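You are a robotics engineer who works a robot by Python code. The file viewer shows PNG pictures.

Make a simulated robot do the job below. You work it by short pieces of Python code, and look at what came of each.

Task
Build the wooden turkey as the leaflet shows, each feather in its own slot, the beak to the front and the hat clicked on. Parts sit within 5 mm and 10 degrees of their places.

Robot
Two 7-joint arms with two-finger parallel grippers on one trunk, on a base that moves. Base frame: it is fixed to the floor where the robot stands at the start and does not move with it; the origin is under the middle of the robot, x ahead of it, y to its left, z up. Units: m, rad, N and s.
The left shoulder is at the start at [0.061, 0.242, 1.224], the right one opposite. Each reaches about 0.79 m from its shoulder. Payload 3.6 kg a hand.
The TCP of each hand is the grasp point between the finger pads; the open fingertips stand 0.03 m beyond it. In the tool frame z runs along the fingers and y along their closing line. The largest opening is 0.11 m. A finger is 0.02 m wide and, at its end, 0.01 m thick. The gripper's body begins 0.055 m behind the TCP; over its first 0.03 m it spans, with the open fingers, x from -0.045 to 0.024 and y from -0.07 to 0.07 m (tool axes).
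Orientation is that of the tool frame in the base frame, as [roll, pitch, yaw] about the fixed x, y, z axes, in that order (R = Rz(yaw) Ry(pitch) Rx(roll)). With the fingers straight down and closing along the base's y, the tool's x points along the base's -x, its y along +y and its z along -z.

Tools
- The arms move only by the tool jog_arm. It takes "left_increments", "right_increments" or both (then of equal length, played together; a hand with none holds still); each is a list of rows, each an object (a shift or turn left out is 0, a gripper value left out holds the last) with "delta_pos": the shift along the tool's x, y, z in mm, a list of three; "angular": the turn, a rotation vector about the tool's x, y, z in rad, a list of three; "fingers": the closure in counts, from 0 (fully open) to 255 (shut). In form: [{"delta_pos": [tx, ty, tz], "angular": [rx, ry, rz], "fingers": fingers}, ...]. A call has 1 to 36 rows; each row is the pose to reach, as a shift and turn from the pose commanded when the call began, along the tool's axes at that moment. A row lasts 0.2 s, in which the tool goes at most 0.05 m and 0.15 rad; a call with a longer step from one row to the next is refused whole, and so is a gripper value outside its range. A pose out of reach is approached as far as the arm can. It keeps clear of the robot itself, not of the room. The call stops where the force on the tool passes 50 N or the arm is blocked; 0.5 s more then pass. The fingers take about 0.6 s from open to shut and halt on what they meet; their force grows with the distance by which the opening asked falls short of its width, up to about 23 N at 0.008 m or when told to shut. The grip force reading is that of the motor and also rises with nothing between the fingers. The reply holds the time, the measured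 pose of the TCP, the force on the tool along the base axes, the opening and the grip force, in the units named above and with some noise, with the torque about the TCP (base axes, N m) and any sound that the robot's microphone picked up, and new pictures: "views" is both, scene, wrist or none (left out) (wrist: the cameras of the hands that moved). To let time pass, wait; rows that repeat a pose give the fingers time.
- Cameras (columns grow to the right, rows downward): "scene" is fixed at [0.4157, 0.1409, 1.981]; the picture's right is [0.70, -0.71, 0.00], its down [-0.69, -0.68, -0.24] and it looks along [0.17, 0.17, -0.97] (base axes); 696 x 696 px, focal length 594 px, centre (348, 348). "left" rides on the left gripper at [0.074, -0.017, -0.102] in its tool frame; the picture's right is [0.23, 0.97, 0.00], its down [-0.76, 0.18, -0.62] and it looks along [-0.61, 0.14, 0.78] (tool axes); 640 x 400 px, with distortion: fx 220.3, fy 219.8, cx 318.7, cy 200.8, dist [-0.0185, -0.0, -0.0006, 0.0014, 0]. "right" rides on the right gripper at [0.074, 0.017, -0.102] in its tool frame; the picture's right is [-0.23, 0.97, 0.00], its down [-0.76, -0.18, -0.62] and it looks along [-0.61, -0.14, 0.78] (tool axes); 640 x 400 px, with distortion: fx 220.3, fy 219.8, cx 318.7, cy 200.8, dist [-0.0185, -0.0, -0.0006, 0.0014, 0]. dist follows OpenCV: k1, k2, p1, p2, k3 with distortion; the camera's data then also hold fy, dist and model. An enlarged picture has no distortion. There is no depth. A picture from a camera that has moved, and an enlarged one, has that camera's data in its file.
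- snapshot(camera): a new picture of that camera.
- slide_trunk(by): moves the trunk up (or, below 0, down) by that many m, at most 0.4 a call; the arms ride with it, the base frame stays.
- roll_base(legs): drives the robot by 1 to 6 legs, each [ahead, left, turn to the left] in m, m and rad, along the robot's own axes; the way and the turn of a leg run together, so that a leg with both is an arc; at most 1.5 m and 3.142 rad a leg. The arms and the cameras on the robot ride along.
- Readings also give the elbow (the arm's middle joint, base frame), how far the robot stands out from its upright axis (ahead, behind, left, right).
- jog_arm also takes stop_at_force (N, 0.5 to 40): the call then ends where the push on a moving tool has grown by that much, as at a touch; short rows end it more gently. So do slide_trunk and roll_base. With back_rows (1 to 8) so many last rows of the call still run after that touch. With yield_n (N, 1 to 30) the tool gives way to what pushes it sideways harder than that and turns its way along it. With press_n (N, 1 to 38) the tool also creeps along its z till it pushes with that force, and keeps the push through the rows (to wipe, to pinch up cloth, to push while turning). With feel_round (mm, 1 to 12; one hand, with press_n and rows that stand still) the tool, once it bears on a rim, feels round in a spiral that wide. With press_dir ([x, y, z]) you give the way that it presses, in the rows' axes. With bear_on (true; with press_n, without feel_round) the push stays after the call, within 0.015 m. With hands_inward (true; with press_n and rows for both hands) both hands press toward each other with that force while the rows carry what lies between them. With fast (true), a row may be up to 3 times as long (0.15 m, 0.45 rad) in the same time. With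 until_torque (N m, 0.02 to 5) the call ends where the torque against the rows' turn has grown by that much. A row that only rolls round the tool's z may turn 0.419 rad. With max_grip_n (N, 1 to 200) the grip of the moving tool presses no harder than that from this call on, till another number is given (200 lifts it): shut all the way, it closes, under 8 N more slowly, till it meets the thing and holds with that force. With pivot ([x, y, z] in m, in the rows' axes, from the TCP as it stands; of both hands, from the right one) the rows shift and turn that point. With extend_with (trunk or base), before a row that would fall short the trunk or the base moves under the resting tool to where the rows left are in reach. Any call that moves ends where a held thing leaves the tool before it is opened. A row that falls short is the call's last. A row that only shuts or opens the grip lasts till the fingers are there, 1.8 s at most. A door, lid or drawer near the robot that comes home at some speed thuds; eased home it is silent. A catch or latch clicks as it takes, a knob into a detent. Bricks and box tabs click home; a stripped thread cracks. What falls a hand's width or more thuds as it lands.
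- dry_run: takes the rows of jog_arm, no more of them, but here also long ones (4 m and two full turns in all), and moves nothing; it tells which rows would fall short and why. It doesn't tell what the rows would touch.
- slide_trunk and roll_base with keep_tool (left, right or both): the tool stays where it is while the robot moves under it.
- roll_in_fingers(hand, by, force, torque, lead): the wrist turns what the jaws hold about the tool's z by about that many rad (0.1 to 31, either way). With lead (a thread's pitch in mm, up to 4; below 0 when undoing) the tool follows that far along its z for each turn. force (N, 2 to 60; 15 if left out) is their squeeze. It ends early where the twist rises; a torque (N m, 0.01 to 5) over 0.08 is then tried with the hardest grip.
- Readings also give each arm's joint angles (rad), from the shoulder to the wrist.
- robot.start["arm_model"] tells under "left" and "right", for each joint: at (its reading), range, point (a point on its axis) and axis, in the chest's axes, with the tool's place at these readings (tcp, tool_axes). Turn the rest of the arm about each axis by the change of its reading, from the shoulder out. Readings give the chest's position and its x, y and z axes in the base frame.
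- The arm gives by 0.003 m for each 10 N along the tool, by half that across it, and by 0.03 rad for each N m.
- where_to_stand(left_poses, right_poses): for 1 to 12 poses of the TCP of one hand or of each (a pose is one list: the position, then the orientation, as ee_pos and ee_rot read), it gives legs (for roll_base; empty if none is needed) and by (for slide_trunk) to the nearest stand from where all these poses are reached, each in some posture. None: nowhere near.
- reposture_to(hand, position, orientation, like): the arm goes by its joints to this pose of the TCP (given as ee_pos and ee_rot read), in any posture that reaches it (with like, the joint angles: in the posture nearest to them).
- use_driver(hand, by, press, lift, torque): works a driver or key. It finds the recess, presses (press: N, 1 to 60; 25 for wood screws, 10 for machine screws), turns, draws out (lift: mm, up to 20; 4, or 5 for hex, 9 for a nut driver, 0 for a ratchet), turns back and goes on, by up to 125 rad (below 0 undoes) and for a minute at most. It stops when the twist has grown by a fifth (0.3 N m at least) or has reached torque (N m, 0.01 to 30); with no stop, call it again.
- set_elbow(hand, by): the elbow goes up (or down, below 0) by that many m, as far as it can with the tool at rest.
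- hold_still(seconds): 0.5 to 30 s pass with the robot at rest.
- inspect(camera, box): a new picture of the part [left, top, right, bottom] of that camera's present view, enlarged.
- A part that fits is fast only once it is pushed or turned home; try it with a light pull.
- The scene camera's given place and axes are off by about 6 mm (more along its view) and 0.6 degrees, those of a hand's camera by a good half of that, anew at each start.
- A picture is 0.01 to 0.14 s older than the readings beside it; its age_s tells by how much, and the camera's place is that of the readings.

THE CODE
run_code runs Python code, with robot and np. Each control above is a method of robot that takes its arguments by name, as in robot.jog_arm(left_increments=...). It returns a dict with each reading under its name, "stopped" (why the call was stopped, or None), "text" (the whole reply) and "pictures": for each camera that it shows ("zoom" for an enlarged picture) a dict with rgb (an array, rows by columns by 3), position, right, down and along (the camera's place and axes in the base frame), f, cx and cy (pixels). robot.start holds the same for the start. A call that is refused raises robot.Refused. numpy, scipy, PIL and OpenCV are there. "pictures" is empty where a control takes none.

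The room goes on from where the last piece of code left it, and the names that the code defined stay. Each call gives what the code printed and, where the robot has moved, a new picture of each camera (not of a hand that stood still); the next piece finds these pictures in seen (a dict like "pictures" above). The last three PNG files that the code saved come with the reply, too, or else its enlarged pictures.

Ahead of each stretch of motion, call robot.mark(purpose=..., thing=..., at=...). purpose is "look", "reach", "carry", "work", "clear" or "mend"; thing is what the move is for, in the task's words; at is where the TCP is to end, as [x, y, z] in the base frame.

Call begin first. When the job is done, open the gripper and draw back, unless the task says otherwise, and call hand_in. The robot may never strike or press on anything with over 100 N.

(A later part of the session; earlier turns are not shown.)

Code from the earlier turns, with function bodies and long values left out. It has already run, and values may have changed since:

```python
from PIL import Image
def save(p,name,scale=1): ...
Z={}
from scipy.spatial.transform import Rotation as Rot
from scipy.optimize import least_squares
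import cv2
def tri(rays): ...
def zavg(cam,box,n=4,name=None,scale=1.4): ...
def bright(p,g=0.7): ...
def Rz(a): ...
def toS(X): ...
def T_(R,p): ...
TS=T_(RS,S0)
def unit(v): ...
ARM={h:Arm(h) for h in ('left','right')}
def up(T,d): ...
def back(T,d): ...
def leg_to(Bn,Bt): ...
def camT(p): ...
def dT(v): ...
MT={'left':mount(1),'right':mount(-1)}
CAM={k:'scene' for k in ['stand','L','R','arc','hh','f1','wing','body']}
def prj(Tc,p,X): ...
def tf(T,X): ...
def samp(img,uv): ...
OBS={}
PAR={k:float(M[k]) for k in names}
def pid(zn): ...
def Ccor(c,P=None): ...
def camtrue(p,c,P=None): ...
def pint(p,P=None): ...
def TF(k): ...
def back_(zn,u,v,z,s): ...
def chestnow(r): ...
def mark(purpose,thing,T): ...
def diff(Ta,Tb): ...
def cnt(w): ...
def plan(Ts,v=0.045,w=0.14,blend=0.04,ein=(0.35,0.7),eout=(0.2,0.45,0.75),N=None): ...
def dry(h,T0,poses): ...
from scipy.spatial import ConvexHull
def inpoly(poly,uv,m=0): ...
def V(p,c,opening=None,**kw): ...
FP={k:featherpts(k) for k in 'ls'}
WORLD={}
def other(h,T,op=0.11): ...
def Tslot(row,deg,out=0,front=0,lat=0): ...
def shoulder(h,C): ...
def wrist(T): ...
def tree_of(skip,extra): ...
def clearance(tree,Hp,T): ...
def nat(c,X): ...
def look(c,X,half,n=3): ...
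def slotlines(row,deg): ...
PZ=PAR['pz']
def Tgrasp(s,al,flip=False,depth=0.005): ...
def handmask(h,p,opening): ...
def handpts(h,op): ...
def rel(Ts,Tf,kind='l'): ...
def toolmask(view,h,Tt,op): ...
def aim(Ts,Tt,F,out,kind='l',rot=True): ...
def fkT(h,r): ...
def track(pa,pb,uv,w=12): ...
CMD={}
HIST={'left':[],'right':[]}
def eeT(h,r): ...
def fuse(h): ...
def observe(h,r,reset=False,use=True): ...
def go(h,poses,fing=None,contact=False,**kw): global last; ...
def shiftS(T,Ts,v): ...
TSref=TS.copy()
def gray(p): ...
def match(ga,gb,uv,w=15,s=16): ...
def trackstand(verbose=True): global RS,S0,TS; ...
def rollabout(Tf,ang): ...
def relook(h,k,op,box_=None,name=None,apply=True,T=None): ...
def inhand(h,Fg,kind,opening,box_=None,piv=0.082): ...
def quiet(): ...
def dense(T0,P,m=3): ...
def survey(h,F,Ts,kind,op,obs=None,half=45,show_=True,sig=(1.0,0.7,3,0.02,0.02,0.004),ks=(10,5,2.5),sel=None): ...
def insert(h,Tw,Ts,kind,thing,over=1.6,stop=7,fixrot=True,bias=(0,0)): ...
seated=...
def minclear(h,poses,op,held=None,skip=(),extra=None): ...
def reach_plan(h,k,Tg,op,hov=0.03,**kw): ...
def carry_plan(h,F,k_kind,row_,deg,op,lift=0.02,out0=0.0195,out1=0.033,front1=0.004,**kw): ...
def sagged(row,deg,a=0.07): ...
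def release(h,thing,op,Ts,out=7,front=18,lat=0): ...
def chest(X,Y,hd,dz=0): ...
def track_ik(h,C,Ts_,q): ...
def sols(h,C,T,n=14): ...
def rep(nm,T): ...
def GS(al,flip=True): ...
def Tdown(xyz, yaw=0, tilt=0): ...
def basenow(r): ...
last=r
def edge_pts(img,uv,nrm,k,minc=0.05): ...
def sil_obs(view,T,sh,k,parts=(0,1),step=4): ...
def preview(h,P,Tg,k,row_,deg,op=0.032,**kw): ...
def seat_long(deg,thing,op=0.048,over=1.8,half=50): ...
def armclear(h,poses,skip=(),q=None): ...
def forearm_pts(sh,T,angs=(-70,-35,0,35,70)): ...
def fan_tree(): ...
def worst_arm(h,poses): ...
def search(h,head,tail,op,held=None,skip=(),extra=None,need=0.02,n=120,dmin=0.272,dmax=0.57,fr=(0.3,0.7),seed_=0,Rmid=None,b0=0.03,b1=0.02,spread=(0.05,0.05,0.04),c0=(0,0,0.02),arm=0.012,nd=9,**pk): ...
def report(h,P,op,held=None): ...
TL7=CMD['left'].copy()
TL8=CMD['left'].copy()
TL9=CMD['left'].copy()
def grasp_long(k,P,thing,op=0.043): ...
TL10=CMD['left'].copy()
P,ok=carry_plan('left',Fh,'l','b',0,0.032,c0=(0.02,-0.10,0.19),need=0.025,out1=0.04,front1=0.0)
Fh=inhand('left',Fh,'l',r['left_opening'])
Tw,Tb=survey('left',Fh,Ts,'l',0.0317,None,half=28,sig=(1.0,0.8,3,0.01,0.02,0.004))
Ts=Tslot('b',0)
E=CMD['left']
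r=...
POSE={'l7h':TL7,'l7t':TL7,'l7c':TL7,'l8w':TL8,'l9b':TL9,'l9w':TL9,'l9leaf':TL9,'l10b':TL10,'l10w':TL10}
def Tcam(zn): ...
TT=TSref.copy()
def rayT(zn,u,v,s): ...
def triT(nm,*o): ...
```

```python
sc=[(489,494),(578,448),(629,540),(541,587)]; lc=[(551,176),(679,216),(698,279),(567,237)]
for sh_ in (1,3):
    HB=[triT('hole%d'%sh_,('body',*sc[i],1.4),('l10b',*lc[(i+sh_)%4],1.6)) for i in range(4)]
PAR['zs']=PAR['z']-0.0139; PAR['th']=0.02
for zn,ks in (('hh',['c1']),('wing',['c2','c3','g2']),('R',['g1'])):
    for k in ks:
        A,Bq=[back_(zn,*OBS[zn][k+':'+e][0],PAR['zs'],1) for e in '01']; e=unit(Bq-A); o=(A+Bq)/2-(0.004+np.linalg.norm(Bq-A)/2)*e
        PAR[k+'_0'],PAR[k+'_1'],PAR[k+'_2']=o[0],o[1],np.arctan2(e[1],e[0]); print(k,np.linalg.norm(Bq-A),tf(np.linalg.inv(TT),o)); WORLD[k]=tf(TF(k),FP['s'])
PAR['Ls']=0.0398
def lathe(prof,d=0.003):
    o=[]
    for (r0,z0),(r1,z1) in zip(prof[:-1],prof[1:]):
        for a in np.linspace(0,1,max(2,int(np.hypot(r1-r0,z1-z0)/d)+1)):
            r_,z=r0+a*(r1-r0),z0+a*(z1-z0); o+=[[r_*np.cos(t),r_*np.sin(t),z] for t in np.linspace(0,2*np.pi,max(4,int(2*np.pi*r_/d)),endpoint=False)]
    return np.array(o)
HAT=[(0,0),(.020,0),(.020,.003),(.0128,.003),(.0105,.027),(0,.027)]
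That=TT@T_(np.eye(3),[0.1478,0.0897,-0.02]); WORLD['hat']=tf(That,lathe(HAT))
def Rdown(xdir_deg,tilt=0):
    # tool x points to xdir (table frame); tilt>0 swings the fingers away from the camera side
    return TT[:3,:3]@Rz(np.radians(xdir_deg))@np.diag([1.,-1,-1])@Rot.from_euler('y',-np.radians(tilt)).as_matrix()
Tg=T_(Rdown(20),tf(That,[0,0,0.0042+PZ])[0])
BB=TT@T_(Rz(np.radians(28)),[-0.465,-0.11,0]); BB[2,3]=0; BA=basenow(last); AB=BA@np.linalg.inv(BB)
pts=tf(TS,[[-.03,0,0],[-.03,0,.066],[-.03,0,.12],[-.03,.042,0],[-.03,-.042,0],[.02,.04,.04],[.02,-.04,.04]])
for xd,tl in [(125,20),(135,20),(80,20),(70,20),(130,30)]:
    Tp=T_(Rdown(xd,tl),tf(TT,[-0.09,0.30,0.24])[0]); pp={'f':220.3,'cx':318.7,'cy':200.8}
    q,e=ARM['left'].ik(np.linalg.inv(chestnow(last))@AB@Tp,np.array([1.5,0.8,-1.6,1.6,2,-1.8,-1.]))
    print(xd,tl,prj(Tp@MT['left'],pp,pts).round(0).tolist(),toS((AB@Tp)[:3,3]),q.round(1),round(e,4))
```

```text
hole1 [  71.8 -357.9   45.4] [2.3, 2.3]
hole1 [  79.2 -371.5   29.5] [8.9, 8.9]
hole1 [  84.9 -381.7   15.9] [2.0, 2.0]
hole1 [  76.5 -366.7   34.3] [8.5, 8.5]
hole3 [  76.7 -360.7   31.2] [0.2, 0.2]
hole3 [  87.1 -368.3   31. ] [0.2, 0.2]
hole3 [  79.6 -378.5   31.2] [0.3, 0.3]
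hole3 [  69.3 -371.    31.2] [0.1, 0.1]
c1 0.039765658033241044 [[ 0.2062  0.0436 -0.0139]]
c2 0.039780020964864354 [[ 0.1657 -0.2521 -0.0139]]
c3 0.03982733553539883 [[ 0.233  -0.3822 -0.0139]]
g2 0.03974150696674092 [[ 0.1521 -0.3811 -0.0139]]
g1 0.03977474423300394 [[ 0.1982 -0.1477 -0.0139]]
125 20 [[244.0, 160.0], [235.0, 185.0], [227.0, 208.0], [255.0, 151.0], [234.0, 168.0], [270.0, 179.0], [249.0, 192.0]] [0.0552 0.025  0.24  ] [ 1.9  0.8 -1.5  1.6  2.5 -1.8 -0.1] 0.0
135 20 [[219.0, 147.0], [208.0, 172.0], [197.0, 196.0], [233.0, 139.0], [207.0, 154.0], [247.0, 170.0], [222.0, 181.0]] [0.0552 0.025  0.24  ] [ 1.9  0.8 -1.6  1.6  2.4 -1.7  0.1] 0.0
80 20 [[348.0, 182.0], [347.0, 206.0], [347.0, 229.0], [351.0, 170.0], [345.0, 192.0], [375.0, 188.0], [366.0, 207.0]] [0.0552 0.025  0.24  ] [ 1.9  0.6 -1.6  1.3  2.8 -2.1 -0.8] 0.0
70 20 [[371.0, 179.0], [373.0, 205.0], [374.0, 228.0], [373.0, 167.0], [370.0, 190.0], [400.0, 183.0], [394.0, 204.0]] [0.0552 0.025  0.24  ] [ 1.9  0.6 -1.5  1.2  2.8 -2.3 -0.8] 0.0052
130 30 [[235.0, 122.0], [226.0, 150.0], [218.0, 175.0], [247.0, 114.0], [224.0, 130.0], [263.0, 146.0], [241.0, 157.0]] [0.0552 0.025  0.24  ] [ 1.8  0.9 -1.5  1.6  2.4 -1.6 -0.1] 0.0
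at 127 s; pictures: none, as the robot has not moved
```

```python
ANG=np.linspace(0,2*np.pi,48,endpoint=False)
def rings(rz): return np.array([[r_*np.cos(t),r_*np.sin(t),z] for r_,z in rz for t in ANG])
def edge_rgb(img,uv,nrm,k,minc=0.1):
    t=np.arange(-k-4,k+4.01,0.25); tan=np.c_[-nrm[:,1],nrm[:,0]]
    C=np.mean([samp(img,uv[:,None,:]+t[None,:,None]*nrm[:,None,:]+o*tan[:,None,:]) for o in(-1,0,1)],0); out=np.full(len(uv),np.nan)
    for i in range(len(uv)):
        c=C[i]
        if not np.isfinite(c).all(): continue
        lg=np.log(c+6); dl=lg[10:]-lg[:-10]; m=dl.mean(1); d=np.sqrt(m**2+9*((dl-m[:,None])**2).sum(1)); tt=t[5:-5]
        d2=d*(np.abs(tt)<=k)*(1-0.4*(tt/k)**2); j=d2.argmax()
        if d2[j]<minc: continue
        j+=5
        for it in range(2):
            j=int(np.clip(j,11,len(t)-12)); ci=c[j-11:j-7].mean(0); co=c[j+8:j+12].mean(0); e=ci-co
            fr=np.clip((c[j-8:j+9]-co)@e/(e@e+1e-6),-0.1,1.1); x=t[j-8]-0.125+0.25*fr.sum(); j=int(round((x-t[0])/0.25))
        out[i]=x
    return out
def hull_obs(view,T,pieces,k,step=5):
    """pieces: list of (points, hides) ; a piece's outline is dropped where it lies inside the pieces listed in hides"""
    p=pint(view['p']); UV=[prj(view['Tc'],p,tf(T,s)) for s,_ in pieces]; res=[]
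    for i,uv in enumerate(UV):
        if i not in view.get('use',range(len(UV))): continue
        poly=uv[ConvexHull(uv).vertices]; seg=np.roll(poly,-1,0)-poly; L=np.linalg.norm(seg,axis=1); cs_=np.r_[0,np.cumsum(L)]; s=np.arange(step/2,cs_[-1],step); j=np.searchsorted(cs_,s)-1
        q=poly[j]+seg[j]*((s-cs_[j])/L[j])[:,None]; n=np.c_[seg[j,1],-seg[j,0]]/L[j,None]; n*=np.sign(((q-poly.mean(0))*n).sum(1))[:,None]
        ok=np.ones(len(q),bool)
        for o in pieces[i][1]: ok&=~inpoly(UV[o],q,3)
        for m in view.get('masks',[]): ok&=~inpoly(m,q,3)
        if ok.any():
            x=edge_rgb(p['rgb'],q[ok],n[ok],k,view.get('minc',0.1)); g=np.isfinite(x); res.append((i,q[ok][g]+x[g,None]*n[ok][g]))
    return res
def hull_res(view,T,pieces,ob):
    p=pint(view['p']); r=[np.zeros(0)]
    for i,q in ob:
        if len(q): eq=ConvexHull(prj(view['Tc'],p,tf(T,pieces[i][0]))).equations; r.append((q@eq[:,:2].T+eq[:,2]).max(1))
    return np.concatenate(r)
def fit_rigid(views,T0,mk,s0=(),sig=(3,3,2,0.01,0.01,0.001),ssig=0.001,ks=(10,5,2.5),name=None,scale=1.4,piv=(0,0,0),voff=0):
    s0=np.array(s0,float); sg=np.r_[np.array(sig)*[1e-3,1e-3,1e-3,1,1,1],np.full(len(s0),1.0)*ssig,np.full(3*len(views) if voff else 0,voff)]; x=np.zeros(len(sg)); Pv=T_(np.eye(3),piv); Pi=np.linalg.inv(Pv); n0=6+len(s0)
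    def Tv(x,i):
        T=T0@Pv@dT(x[:6])@Pi
        if voff and i is not None: T=T_(np.eye(3),x[n0+3*i:n0+3*i+3])@T
        return T
    for k in ks:
        pc=mk(s0+x[6:n0]); ob=[hull_obs(v,Tv(x,i),pc,k*v.get('ks',1)) for i,v in enumerate(views)]
        def res(x):
            pc=mk(s0+x[6:n0]); return np.concatenate([hull_res(v,Tv(x,i),pc,o)/v.get('sig',1.5) for i,(v,o) in enumerate(zip(views,ob))]+[(x/sg)])
        s=least_squares(res,x,x_scale=np.r_[[1e-3]*3,[1e-2]*3,[1e-3]*(len(sg)-6)],loss='soft_l1',f_scale=0.6,diff_step=None,max_nfev=25); x=s.x
    pc=mk(s0+x[6:n0]); sd=np.sqrt(np.diag(np.linalg.pinv(s.jac.T@s.jac)))
    print('fit d',(x[:6]*1000).round(2),'sd',(sd[:6]*1000).round(2),'shape',((s0+x[6:n0])*1000).round(2),'voff',(x[n0:]*1000).round(1),'n',[sum(len(q) for _,q in o) for o in ob],'mad',[round(float(np.median(np.abs(hull_res(v,Tv(x,i),pc,o)))),2) for i,(v,o) in enumerate(zip(views,ob))])
    if name:
        ims=[]
        for i,(v,o) in enumerate(zip(views,ob)):
            p=pint(v['p']); im=np.array(Image.fromarray(bright(v['p'])['rgb']).resize((int(p['rgb'].shape[1]*scale),int(p['rgb'].shape[0]*scale)),Image.LANCZOS)); f=lambda uv:np.round(((np.array(uv)+0.5)*scale-0.5)*16).astype(np.int32)
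            for s_,_ in pc:
                uv=prj(v['Tc'],p,tf(Tv(x,i),s_)); cv2.polylines(im,[f(uv[ConvexHull(uv).vertices])],True,(0,255,255),1,cv2.LINE_AA,4)
            for _,q in o:
                for a in q: cv2.circle(im,tuple(map(int,f(a))),16,(255,255,255),-1,cv2.LINE_AA,4)
            for X in v.get('extra',[]): cv2.polylines(im,[f(prj(v['Tc'],p,X))],False,(0,255,0),1,cv2.LINE_AA,4)
            Image.fromarray(im).save('%s%d.png'%(name,i))
    return Tv(x,None),s0+x[6:n0]
def VZ(zn,op=None,**kw):
    v={'p':Z[zn],'Tc':Tcam(zn)}; v.update(kw)
    if op is not None: v['masks']=handmask(CAM[zn],Z[zn],op)
    return v
def mk_hat(s): return [(rings([(s[0],0),(s[0],s[1])]),[1]),(rings([(s[2],s[1]),(s[3],s[4])]),[0])]
That,SHAT=fit_rigid([VZ('hh'),VZ('r2',0.11),VZ('l7t',0.032,ks=3),VZ('l2',0.11)],That,mk_hat,[.02,.003,.0126,.0105,.027],sig=(2,2,0.3,0.0001,0.0001,0.0001),voff=0.0007)
print(tf(np.linalg.inv(TT),That[:3,3]))
Tg=T_(Rdown(20),tf(That,[0,0,0.0052+PZ])[0])
E=CMD['left']; ex=other('right',CMD['right'])
P=search('left',[E],[back(Tg,0.06),Tg],0.043,extra=ex,need=0.025,dmin=0.256,c0=(-0.02,0.03,0.22),spread=(0.05,0.06,0.05),n=160,b1=0.03,arm=0.02)
dry('left',E,P); report('left',P,0.042); print(np.round([toS(T[:3,3]) for T in P[::2]],3).tolist()); quiet()
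```

```text
fit d [ 0.38 -0.19  0.47 -0.   -0.    0.  ] sd [0.58 0.48 0.94 0.1  0.1  0.1 ] shape [20.85  3.04 14.25 10.73 26.71] voff [-0.3  0.2  0.   0.1  0.2  0.1 -0.2 -0.1  2.1  9.8 -0.3  1.1] n [78, 33, 113, 17] mad [0.14, 0.19, 0.23, 1.6]
[[ 0.1482  0.0895 -0.0195]]
search cost 0.427 [-0.033 -0.065  0.192  0.671] L 0.354 wrist 0.352..0.518 cl 0.015
dry 17 every row is in reach
hand [11, 11, 11, 12, 12, 13, 15, 18, 21, 25, 29, 30, 30, 30, 30, 30, 30, 30, 30, 30, 30, 30, 30, 30, 30, 30, 30, 30, 30, 30, 29, 30, 30, 30, 30, 29, 22, 22, 25, 25, 29, 30, 30, 21, 13, 10, 10, 6, 3, 1, 1]
worst arm -17.0
[[0.01, -0.001, 0.186], [0.018, -0.005, 0.217], [0.028, -0.01, 0.252], [0.041, -0.01, 0.273], [0.064, 0.004, 0.258], [0.098, 0.037, 0.189], [0.13, 0.071, 0.113], [0.147, 0.089, 0.041], [0.147, 0.089, 0.012]]
at 127 s; pictures: scene, _.png
```

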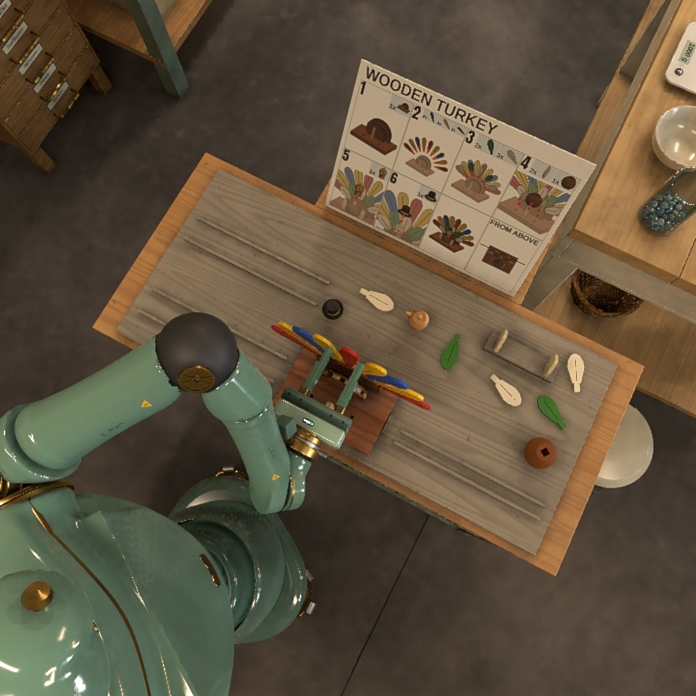

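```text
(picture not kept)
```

```python
That=TT@T_(np.eye(3),[0.148,0.0896,-0.02]); Tg=T_(Rdown(20),tf(That,[0,0,0.0052+PZ])[0])
sh=shoulder('left',chestnow(last)); tr=fan_tree()
print([(a,round(1000*(tr.query(forearm_pts(sh,Tg,(a,)))[0].min()-0.05))) for a in(-120,-90,-60,-30,0,30,60,90,120)])
P=search('left',[E],[back(Tg,0.07)],0.043,extra=ex,need=0.025,dmin=0.256,c0=(-0.03,-0.03,0.19),spread=(0.05,0.06,0.05),n=140,arm=0.02)
ok=dry('left',E,P); report('left',P,0.042)
if ok and worst_arm('left',P).min()>0.01 and minclear('left',dense(E,P,3),0.042)[8:].min()>0.017:
    mark('reach','hat',Tg); r=go('left',P,{0:cnt(0.04)}); print('elbow',toS(r['left_elbow']))
    v=V(look('left',tf(That,[[0,0,0.012]]),60,n=2),'left',0.04); v['Tc']=CMD['left']@MT['left']@Ccor('left')
    Th2,SHAT=fit_rigid([v,VZ('hh')],That,mk_hat,[.0205,.003,.0128,.0106,.027],sig=(2,2,0.3,0.0001,0.0001,0.0001),voff=0.0007,name='hat')
```

```text
[(-120, 24), (-90, 4), (-60, -13), (-30, -19), (0, -13), (30, 12), (60, 33), (90, 48), (120, 54)]
search cost 0.390 [-0.046 -0.066  0.195  0.578] L 0.359 wrist 0.351..0.517 cl 0.015
dry 15 every row is in reach
hand [11, 11, 12, 13, 14, 16, 19, 24, 28, 30, 30, 30, 30, 30, 30, 30, 30, 30, 30, 30, 30, 30, 30, 30, 30, 30, 30, 30, 29, 29, 30, 30, 30, 30, 25, 22, 24, 27, 28, 29, 30, 30, 30, 30, 30]
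worst arm 21.0
t 130.4 stop None pos [0.6341, 0.4019, 0.9916] F [-0.9, 0.2, 0.4] Tq [0.01, -0.01, 0.01] open 0.0401 grip 0.2 q [1.496, 0.691, -1.395, 1.276, 2.039, -1.923, -1.082]
    ["left joints allow a turn about the tool's z of: [2.094, -4.538]"]
   F tool [-0.6 -0.7 -0.4]
   reading - estimate: ee [-1.4  0.   0.7 -4.9  0.2 -4.3] cam [ 0.4 -0.  -0.8 -2.8  0.  -4.9] fk [-0.1 -0.8 -1.1 -1.8  0.9 -6. ]
elbow [-0.017   0.3312  0.275 ]
fit d [-0.21 -0.15  0.1   0.    0.    0.  ] sd [0.57 0.88 0.36 0.1  0.1  0.1 ] shape [20.9   2.86 12.8  10.53 26.95] voff [-0.2 -0.6  1.9  0.1  0.5  0.1] n [142, 78] mad [0.22, 0.14]
at 130 s; pictures: scene, left, hat0.png, hat1.png
```

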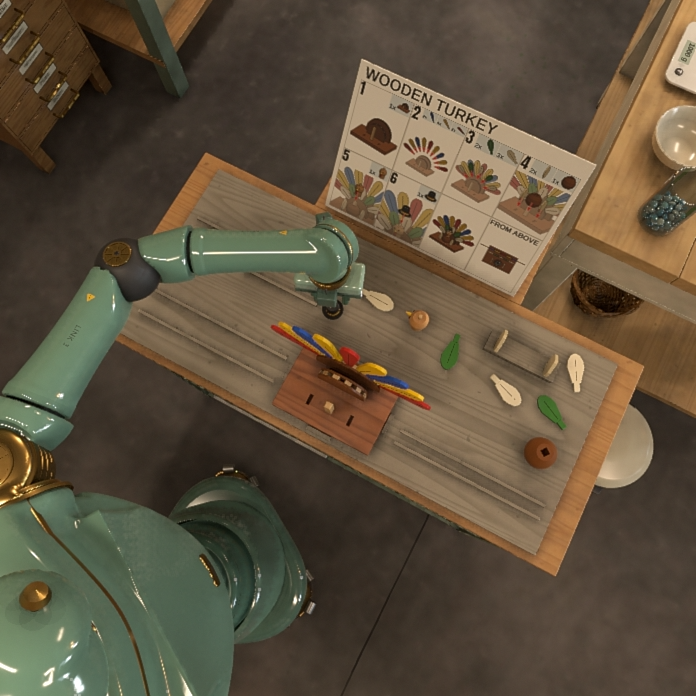

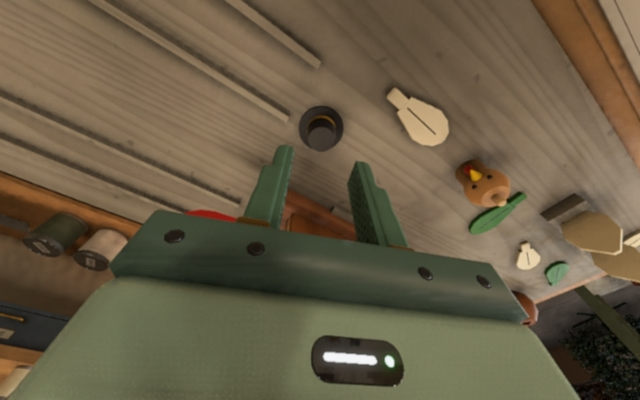

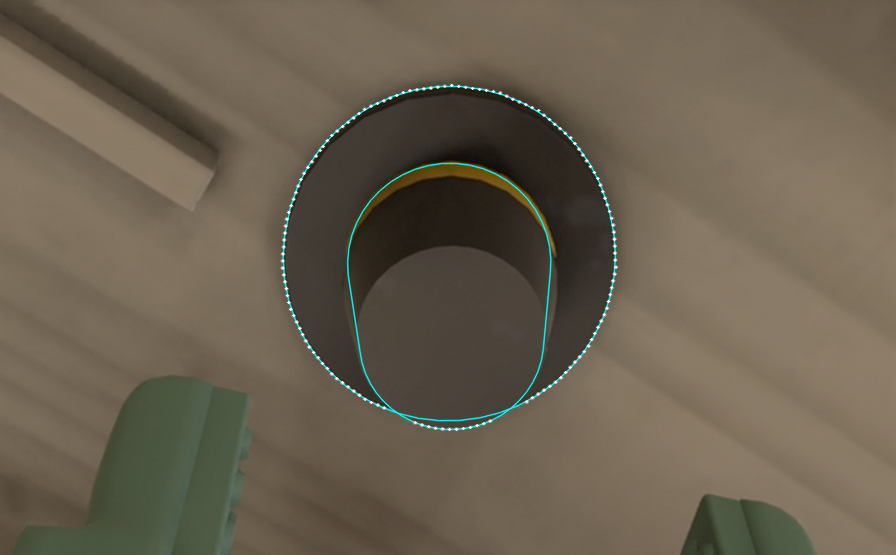

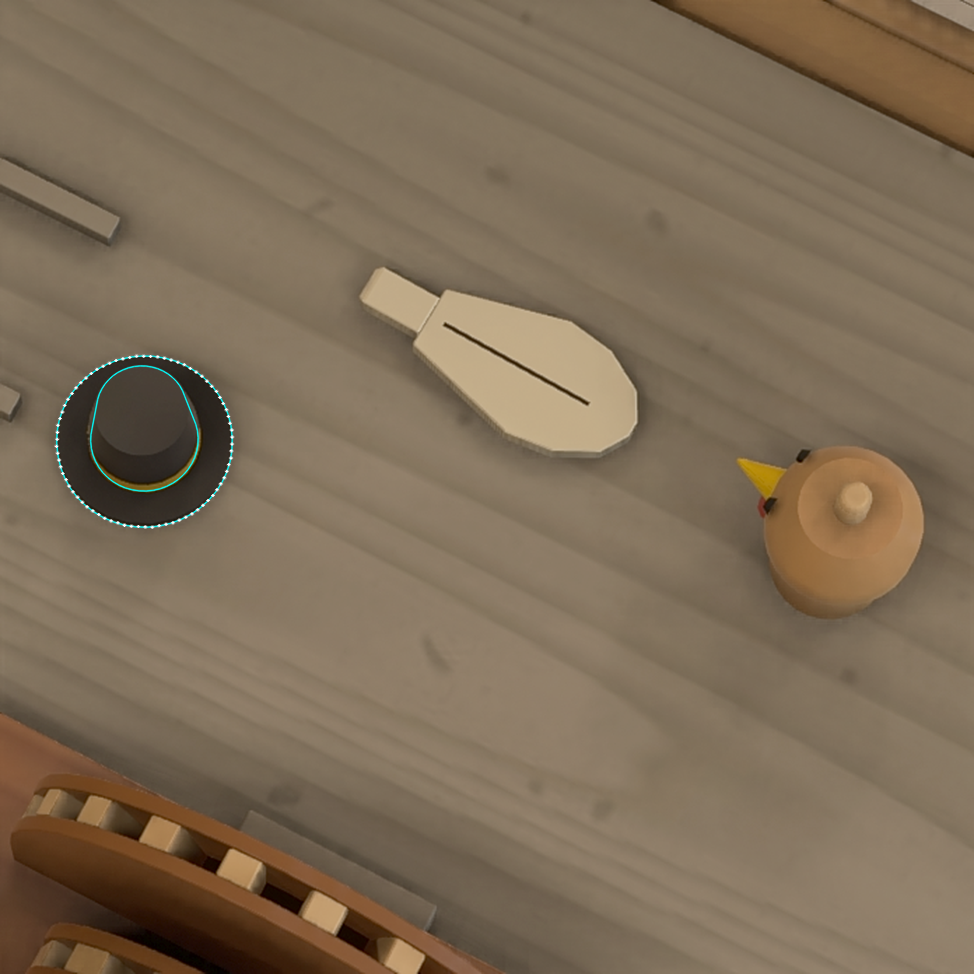

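```python
Z['l11h']=zavg('left',[440,150,530,220]); Z['l11c']=zavg('left',[365,80,470,155]); Z['l11w']=zavg('left',[530,185,640,290])
for k in('l11h','l11c','l11w'): CAM[k]='left'; POSE[k]=CMD['left'].copy()
save(bright(Z['l11h']),'l11h.png',1.8)
Tg=T_(Rdown(20),tf(That,[0,0,0.0052+PZ])[0]+[-0.0004,-0.0007,0.0005])
E=CMD['left']; P=plan([E,Tg],v=0.028)
mark('reach','hat',Tg); r=go('left',P+[Tg],{len(P):255}); print('elbow',toS(r['left_elbow']))
Fhat=np.linalg.inv(Tg)@That; Fhat[0,3]=0;Fhat[1,3]=0
v=V(zavg('left',[245,115,395,215],n=2),'left',r['left_opening']); v['Tc']=MT['left']@Ccor('left')
Fhat,_=fit_rigid([v],Fhat,lambda s:mk_hat(SHAT),sig=(2,2,1.5,0.02,0.02,0.0001),name='hat',scale=1.6); print(Fhat)
```

```text
t 132.5 stop None pos [0.6331, 0.4016, 0.9244] F [1.1, -0.5, 5.0] Tq [0.08, 0.0, 0.02] open 0.0243 grip 22.4 q [1.363, 0.654, -1.382, 1.211, 1.885, -1.773, -1.182]
    ["left joints allow a turn about the tool's z of: [1.745, -4.363]"]
   F tool [ 0.6  1.1 -5. ]
   reading - estimate: ee [-1.8 -0.7 -1.2 -3.6  3.2 -4.8] cam [ 0.8  1.  -0.7 -1.7  4.1 -4.8] fk [-0.9 -0.3 -1.9 -1.   2.6 -4.1]
elbow [-0.0218  0.3227  0.2412]
fit d [ -0.62  -0.68  -0.55 -11.32  -4.4   -0.  ] sd [ 0.11  0.13  0.67 13.58 17.9   0.1 ] shape [] voff [] n [84] mad [0.3]
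[[ 0.9397  0.342  -0.0003 -0.0008]
 [ 0.342  -0.9396 -0.0121  0.0004]
 [-0.0044  0.0113 -0.9999  0.0325]
 [ 0.      0.      0.      1.    ]]
at 133 s; pictures: scene, left, l11h.png, hat0.png
```

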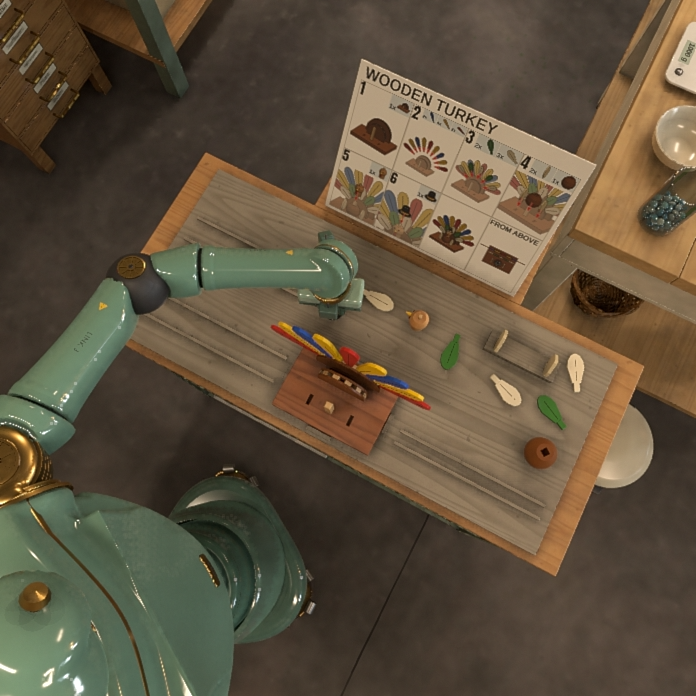

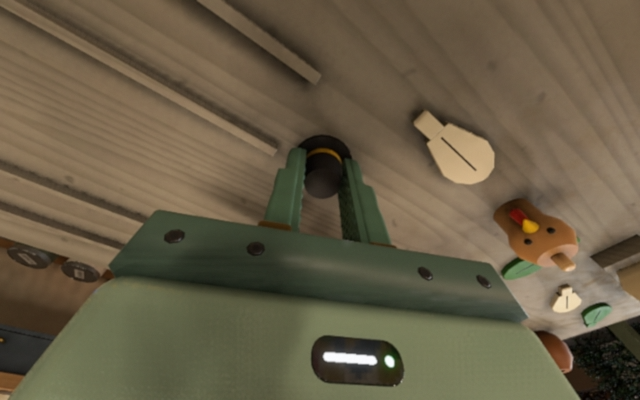

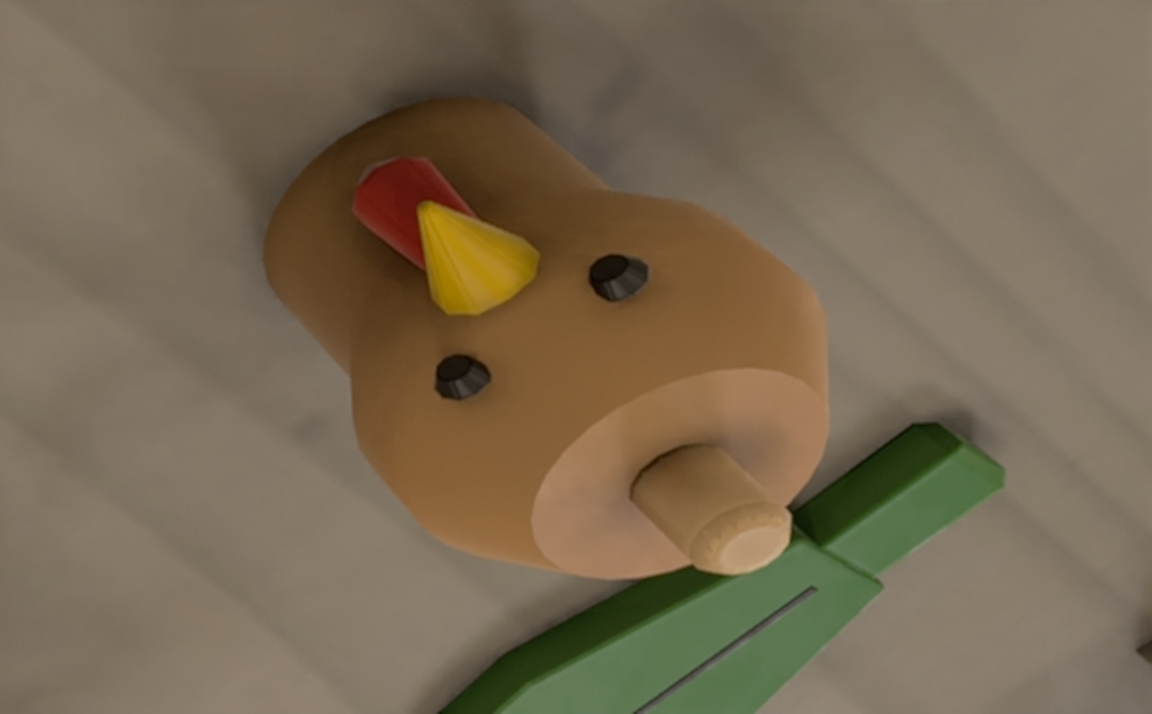

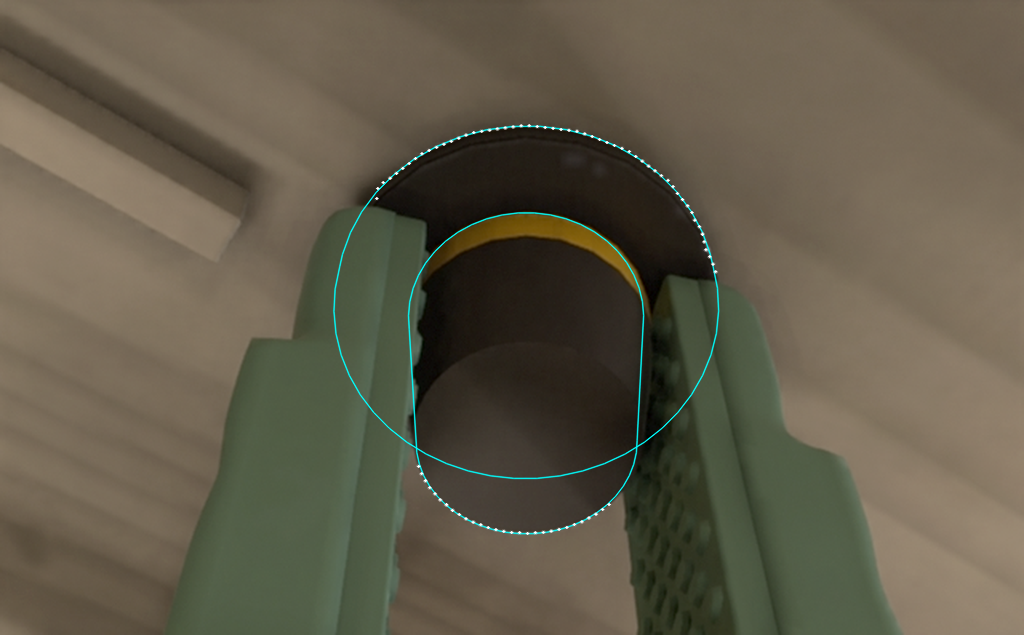

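```python
Z['l12h']=zavg('left',[485,190,595,275]); CAM['l12h']='left'; POSE['l12h']=CMD['left'].copy()
del WORLD['hat']; HATP=lathe(HAT)
BA=basenow(last); AB=BA@np.linalg.inv(BB)
TpB=T_(Rdown(133,25),tf(TT,[-0.06,0.30,0.25])[0]); TpA=AB@TpB; print(toS(TpA[:3,3]))
E=CMD['left']; held=tf(Fhat,HATP)
P=search('left',[E,up(E,0.06)],[TpA],0.025,held=held,need=0.025,c0=(0.04,0.02,0.06),n=100,arm=None)
ok=dry('left',E,P); report('left',P,0.025,held); print(np.round([toS(T[:3,3]) for T in P[::2]],3).tolist())
lg=leg_to(BA,BB); print(lg)
def arcpose(a):
    th=lg[2]*a; v=Rz(th/2)@np.array([lg[0],lg[1],0])*a*np.sinc(th/2/np.pi); return BA@T_(Rz(th),v)@np.linalg.inv(BA)
SW=[arcpose(a) for a in np.linspace(0,1,21)]
print('left',(minclear('left',[D@TpA for D in SW],0.025,held=held)*1000).round(0)); print('right',(minclear('right',[D@CMD['right'] for D in SW],0.11)*1000).round(0))
print([toS((D@CMD['right'])[:3,3]).round(2).tolist() for D in SW[::4]]); print([toS(tf(D,last['right_elbow'])[0]).round(2).tolist() for D in SW[::4]]); print([toS((D@BA)[:3,3]).round(2).tolist() for D in SW[::4]]); quiet()
```

```text
[ 0.0714 -0.0002  0.25  ]
search cost 0.219 [ 0.018 -0.019  0.02   0.48 ] L 0.217 wrist 0.483..0.526 cl 0.025
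dry 12 every row is in reach
hand [9, 11, 13, 19, 28, 30, 30, 30, 30, 30, 30, 30, 30, 30, 30, 30, 30, 30, 30, 30, 30, 30, 29, 26, 23, 23, 22, 23, 24, 26, 28, 29, 30, 30, 30, 30]
worst arm -6.0
[[0.146, 0.088, 0.027], [0.142, 0.076, 0.093], [0.132, 0.044, 0.148], [0.114, 0.022, 0.193], [0.09, 0.008, 0.227], [0.074, 0.001, 0.247]]
[0.030173213222013676, -0.23945884706553977, 1.000198765050795]
left [30. 30. 30. 30. 30. 30. 30. 30. 30. 30. 30. 30. 30. 30. 30. 30. 30. 30. 30. 30. 30.]
right [30. 30. 30. 30. 30. 30. 30. 30. 30. 30. 30. 30. 30. 30. 30. 30. 30. 30. 30. 30. 30.]
[[-0.3, -0.5, 0.15], [-0.2, -0.49, 0.15], [-0.1, -0.47, 0.15], [-0.0, -0.43, 0.15], [0.08, -0.36, 0.15], [0.15, -0.29, 0.15]]
[[-0.64, -0.42, 0.31], [-0.55, -0.49, 0.31], [-0.44, -0.53, 0.31], [-0.32, -0.55, 0.31], [-0.21, -0.55, 0.31], [-0.09, -0.53, 0.31]]
[[-0.49, 0.12, -0.91], [-0.51, 0.07, -0.91], [-0.51, 0.02, -0.91], [-0.5, -0.02, -0.91], [-0.49, -0.07, -0.91], [-0.47, -0.11, -0.91]]
at 133 s; pictures: scene, _.png
```

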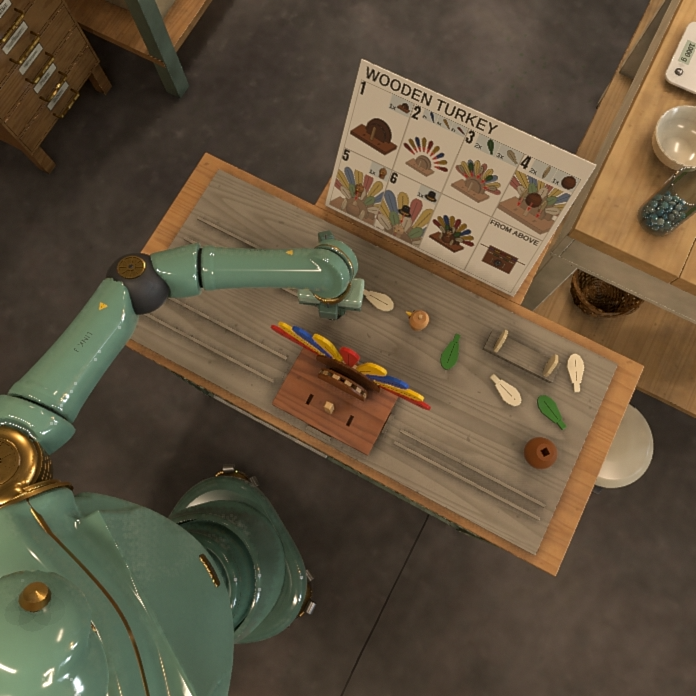

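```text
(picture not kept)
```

```python
mark('carry','hat',TpA); r=go('left',P)
if r['stopped'] is None and r['left_opening']>0.02:
    mark('reach','short cream feather',TF('c2')@GS(20))
    r=robot.roll_base(legs=[lg]); last=r; print(r['text'])
    D=basenow(r)@np.linalg.inv(BA); print('landed',diff(BB,basenow(r)))
    for h in('left','right'):
        CMD[h]=D@CMD[h]; HIST[h]=[(CMD[h].copy(),CMD[h].copy(),0.7)]; observe(h,r)
    trackstand()
```

```text
t 135.2 stop None pos [0.5885, 0.2959, 1.1617] F [1.0, -0.1, 0.4] Tq [0.0, 0.01, -0.01] open 0.0243 grip 23.1 q [1.777, 0.716, -1.374, 1.485, 2.372, -1.745, 0.03]
    ["left joints allow a turn about the tool's z of: [3.665, -3.491]"]
   F tool [-0.3  1.  -0.3]
   reading - estimate: ee [ 0.1 -1.  -0.7 -2.3 -1.2 -3.5] cam [ 0.  -0.2  0.1 -2.1 -1.9 -2. ] fk [ 0.3 -0.5 -0.7 -2.5 -1.2 -2.3]
time: 138.2
left_ee_pos: [0.3738, 0.5448, 1.1601]
left_ee_rot: [3.14, 0.439, 2.62]
left_contact_force: [0.2, 0.4, 0.3]
left_torque: [-0.02, -0.02, 0.0]
left_opening: 0.0243
left_grip_force: 22.6
left_joint angles: [1.775, 0.716, -1.374, 1.485, 2.372, -1.747, 0.028]
left_elbow: [0.0245, 0.5542, 1.2561]
right_ee_pos: [0.7501, 0.0487, 1.0632]
right_ee_rot: [-3.139, 0.349, -1.632]
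right_contact_force: [0.0, -0.4, 0.4]
right_torque: [0.0, 0.03, 0.0]
right_opening: 0.1104
right_grip_force: 0.1
right_joint angles: [1.384, 1.419, -1.19, 1.731, -1.936, 1.6, 2.236]
right_elbow: [0.5881, -0.2558, 1.2162]
trunk travel left (down, up): [-0.343, 0.42]
robot x, y, heading: [0.1081, 0.0323, 0.784]
stands out: [0.605, 0.285, 0.497, 0.607]
chest position: [0.1338, 0.0602, 1.2293]
chest axes: [[0.7007, 0.7047, -0.1118], [-0.7091, 0.7051, -0.0002], [0.0787, 0.0794, 0.9937]]
landed [ 0.5  1.   0.   0.   0.  -4.2]
   reading - estimate: ee [ 0.8  0.1 -0.   0.3 -0.8  0.1] cam [ 0.4  0.2 -0.2 -1.4  0.2 -1.4] fk [ 1.8 -1.9 -0.6 -0.4  2.2 -0.9]
   reading - estimate: ee [-1.3  0.8 -0.5  0.   0.5 -0.8] cam [ 0.1 -0.1  0.6  0.  -0.2 -1.4] fk [ 0.1  0.8 -0.7  1.1 -1.5 -2.3]
stand moved (mm,mm,mrad) [ 1.    1.02 -1.27] n 12 mad 0.09
at 138 s; pictures: scene, right, left, 772_zoom.png, 773_zoom.png
```

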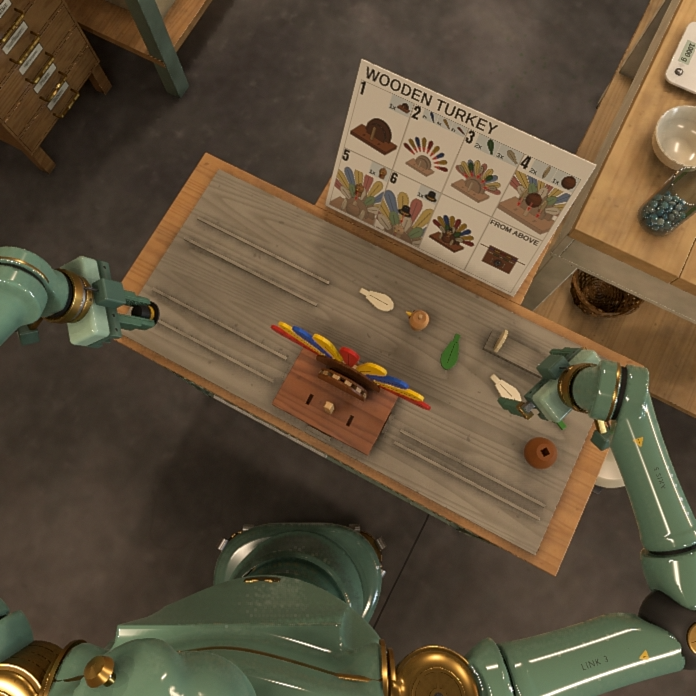

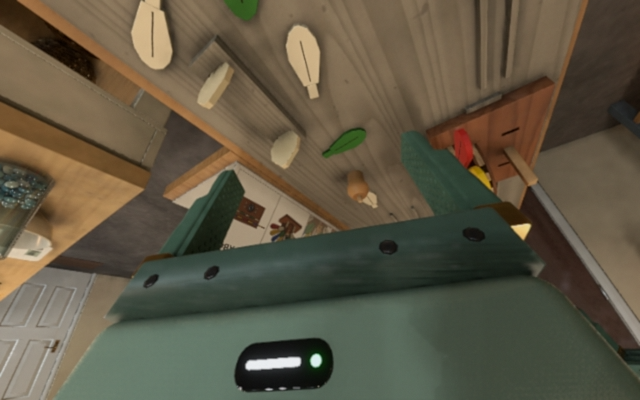

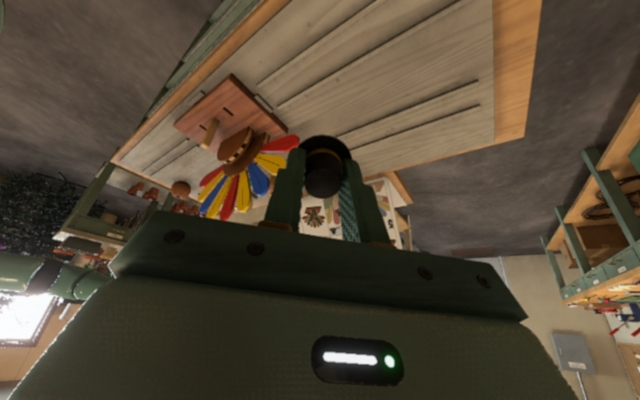

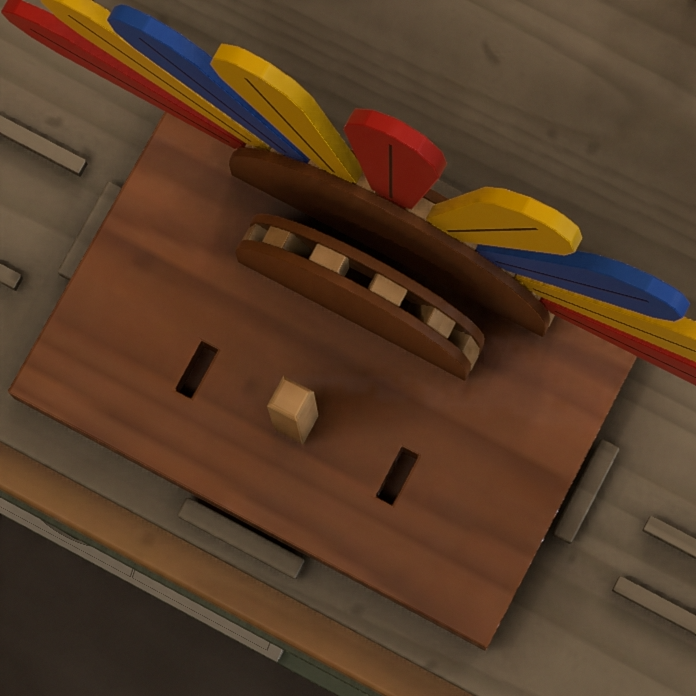

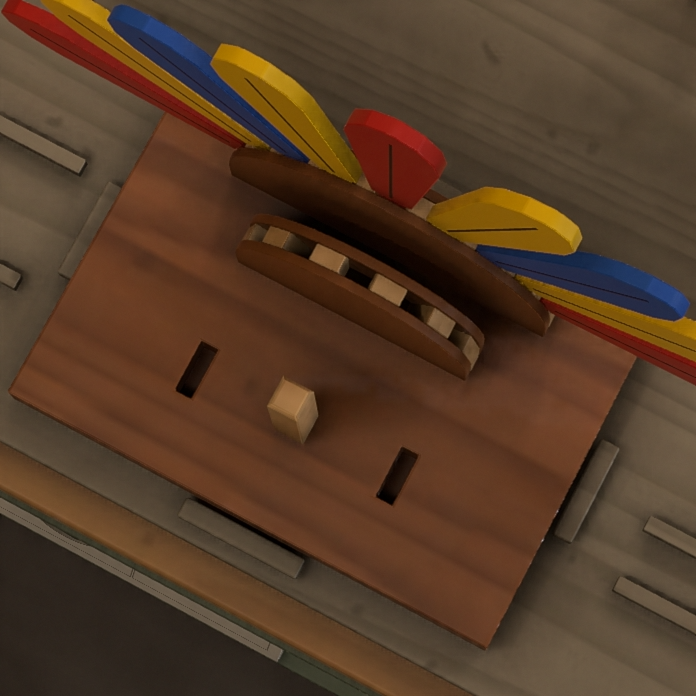

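```python
for k,b in {'r3a':[110,0,390,175],'r3w':[180,45,320,175],'r3s':[410,65,570,200],'r3f':[140,120,460,260],'r3c':[255,15,355,105]}.items():
    Z[k]=zavg('right',b); CAM[k]='right'; POSE[k]=CMD['right'].copy()
save(bright(Z['r3w']),'r3w.png',2); save(bright(Z['r3f'],0.55),'r3f.png',2); save(bright(Z['r3s']),'r3s.png',2)
Z['l13']=zavg('left',[165,65,305,225]); CAM['l13']='left'; POSE['l13']=CMD['left'].copy()
```

```text
at 138 s; pictures: r3w.png, r3f.png, r3s.png
```

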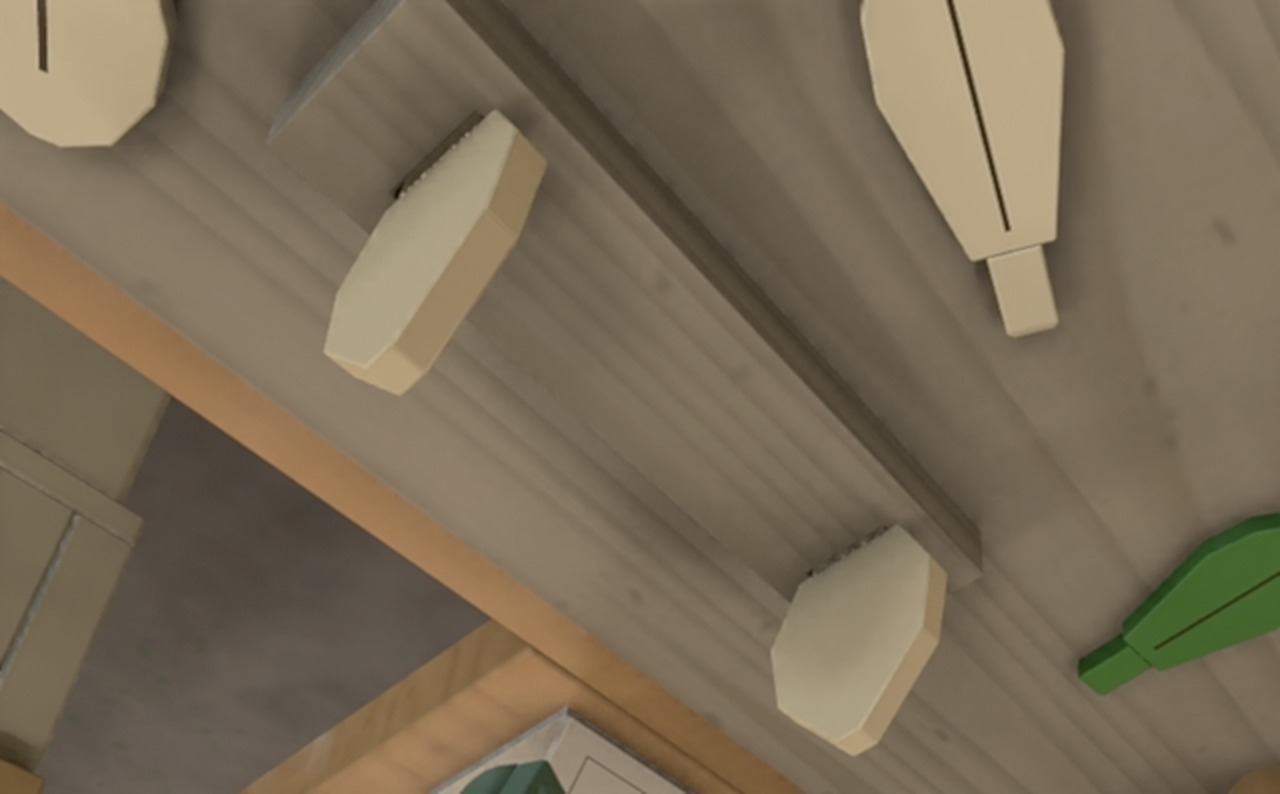

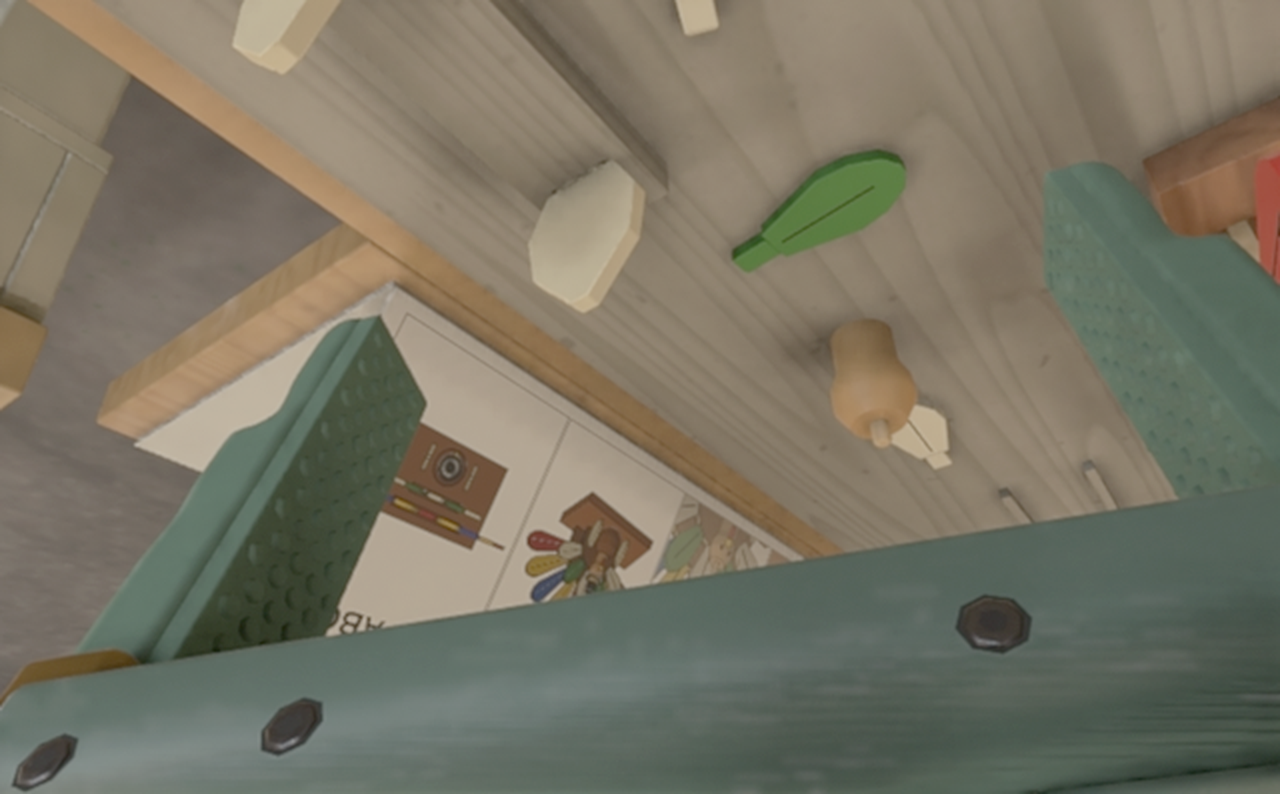

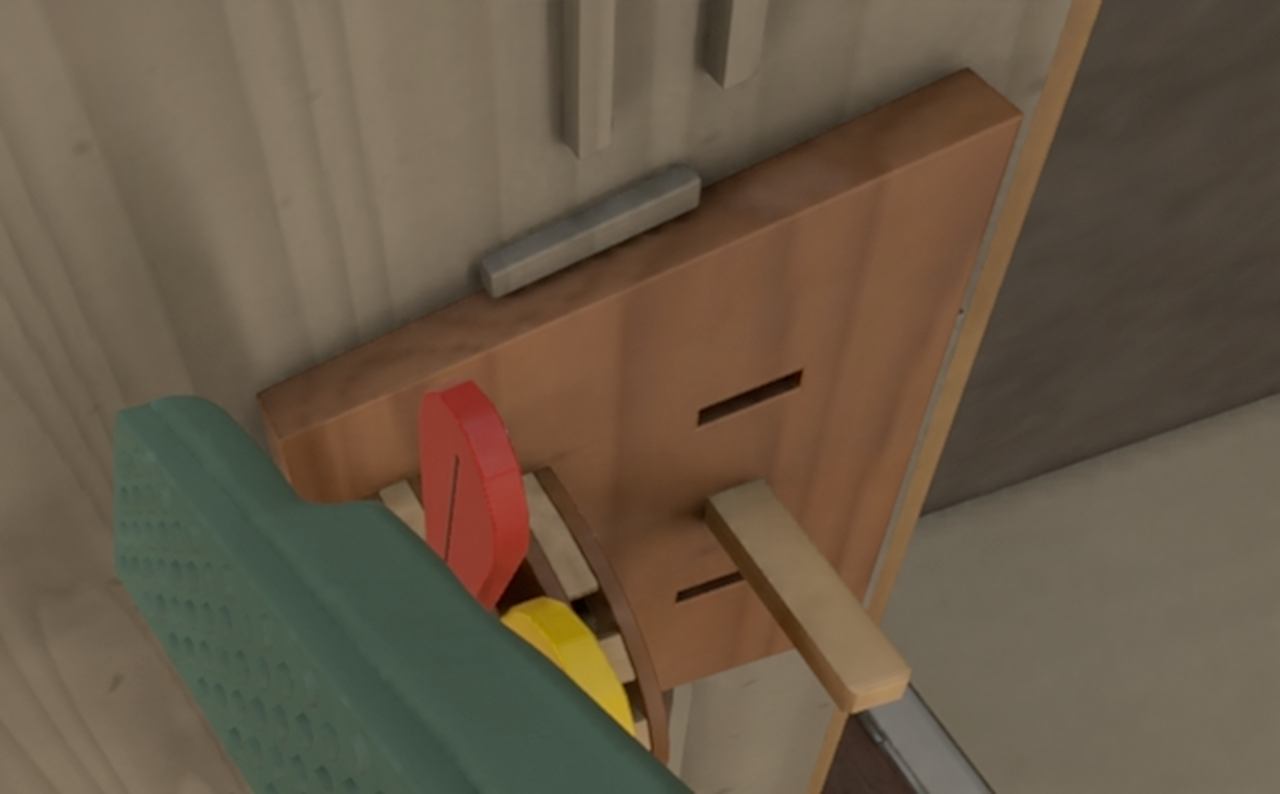

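```python
import inspect as _ins
names=['T_','tf','dT','mix','up','back','shiftS','diff','toS','pose6','cnt','mark','go','observe','dry','plan','search','reach_plan','carry_plan','preview','check','minclear','report','dense','worst_arm','other','lathe','Tslot','TF','Tgrasp','GS','Rdown','zavg','look','save','bright','V','VZ','Tcam','rayT','triT','prj','pint','MT','Ccor','handmask','toolmask','relook','inhand','survey','insert','release','seated','trackstand','fit_feather','rel','overlay','fit_rigid','rings','quiet']
s=robot.snapshot(camera='scene')['pictures']['scene']; save(s,'sc.png',1.5)
s=robot.snapshot(camera='right')['pictures']['right']; save(bright(s),'rc.png',2)
save(bright(Z['r3f']),'r3f.png',2)
```

```text
at 138 s; pictures: sc.png, rc.png, r3f.png
```

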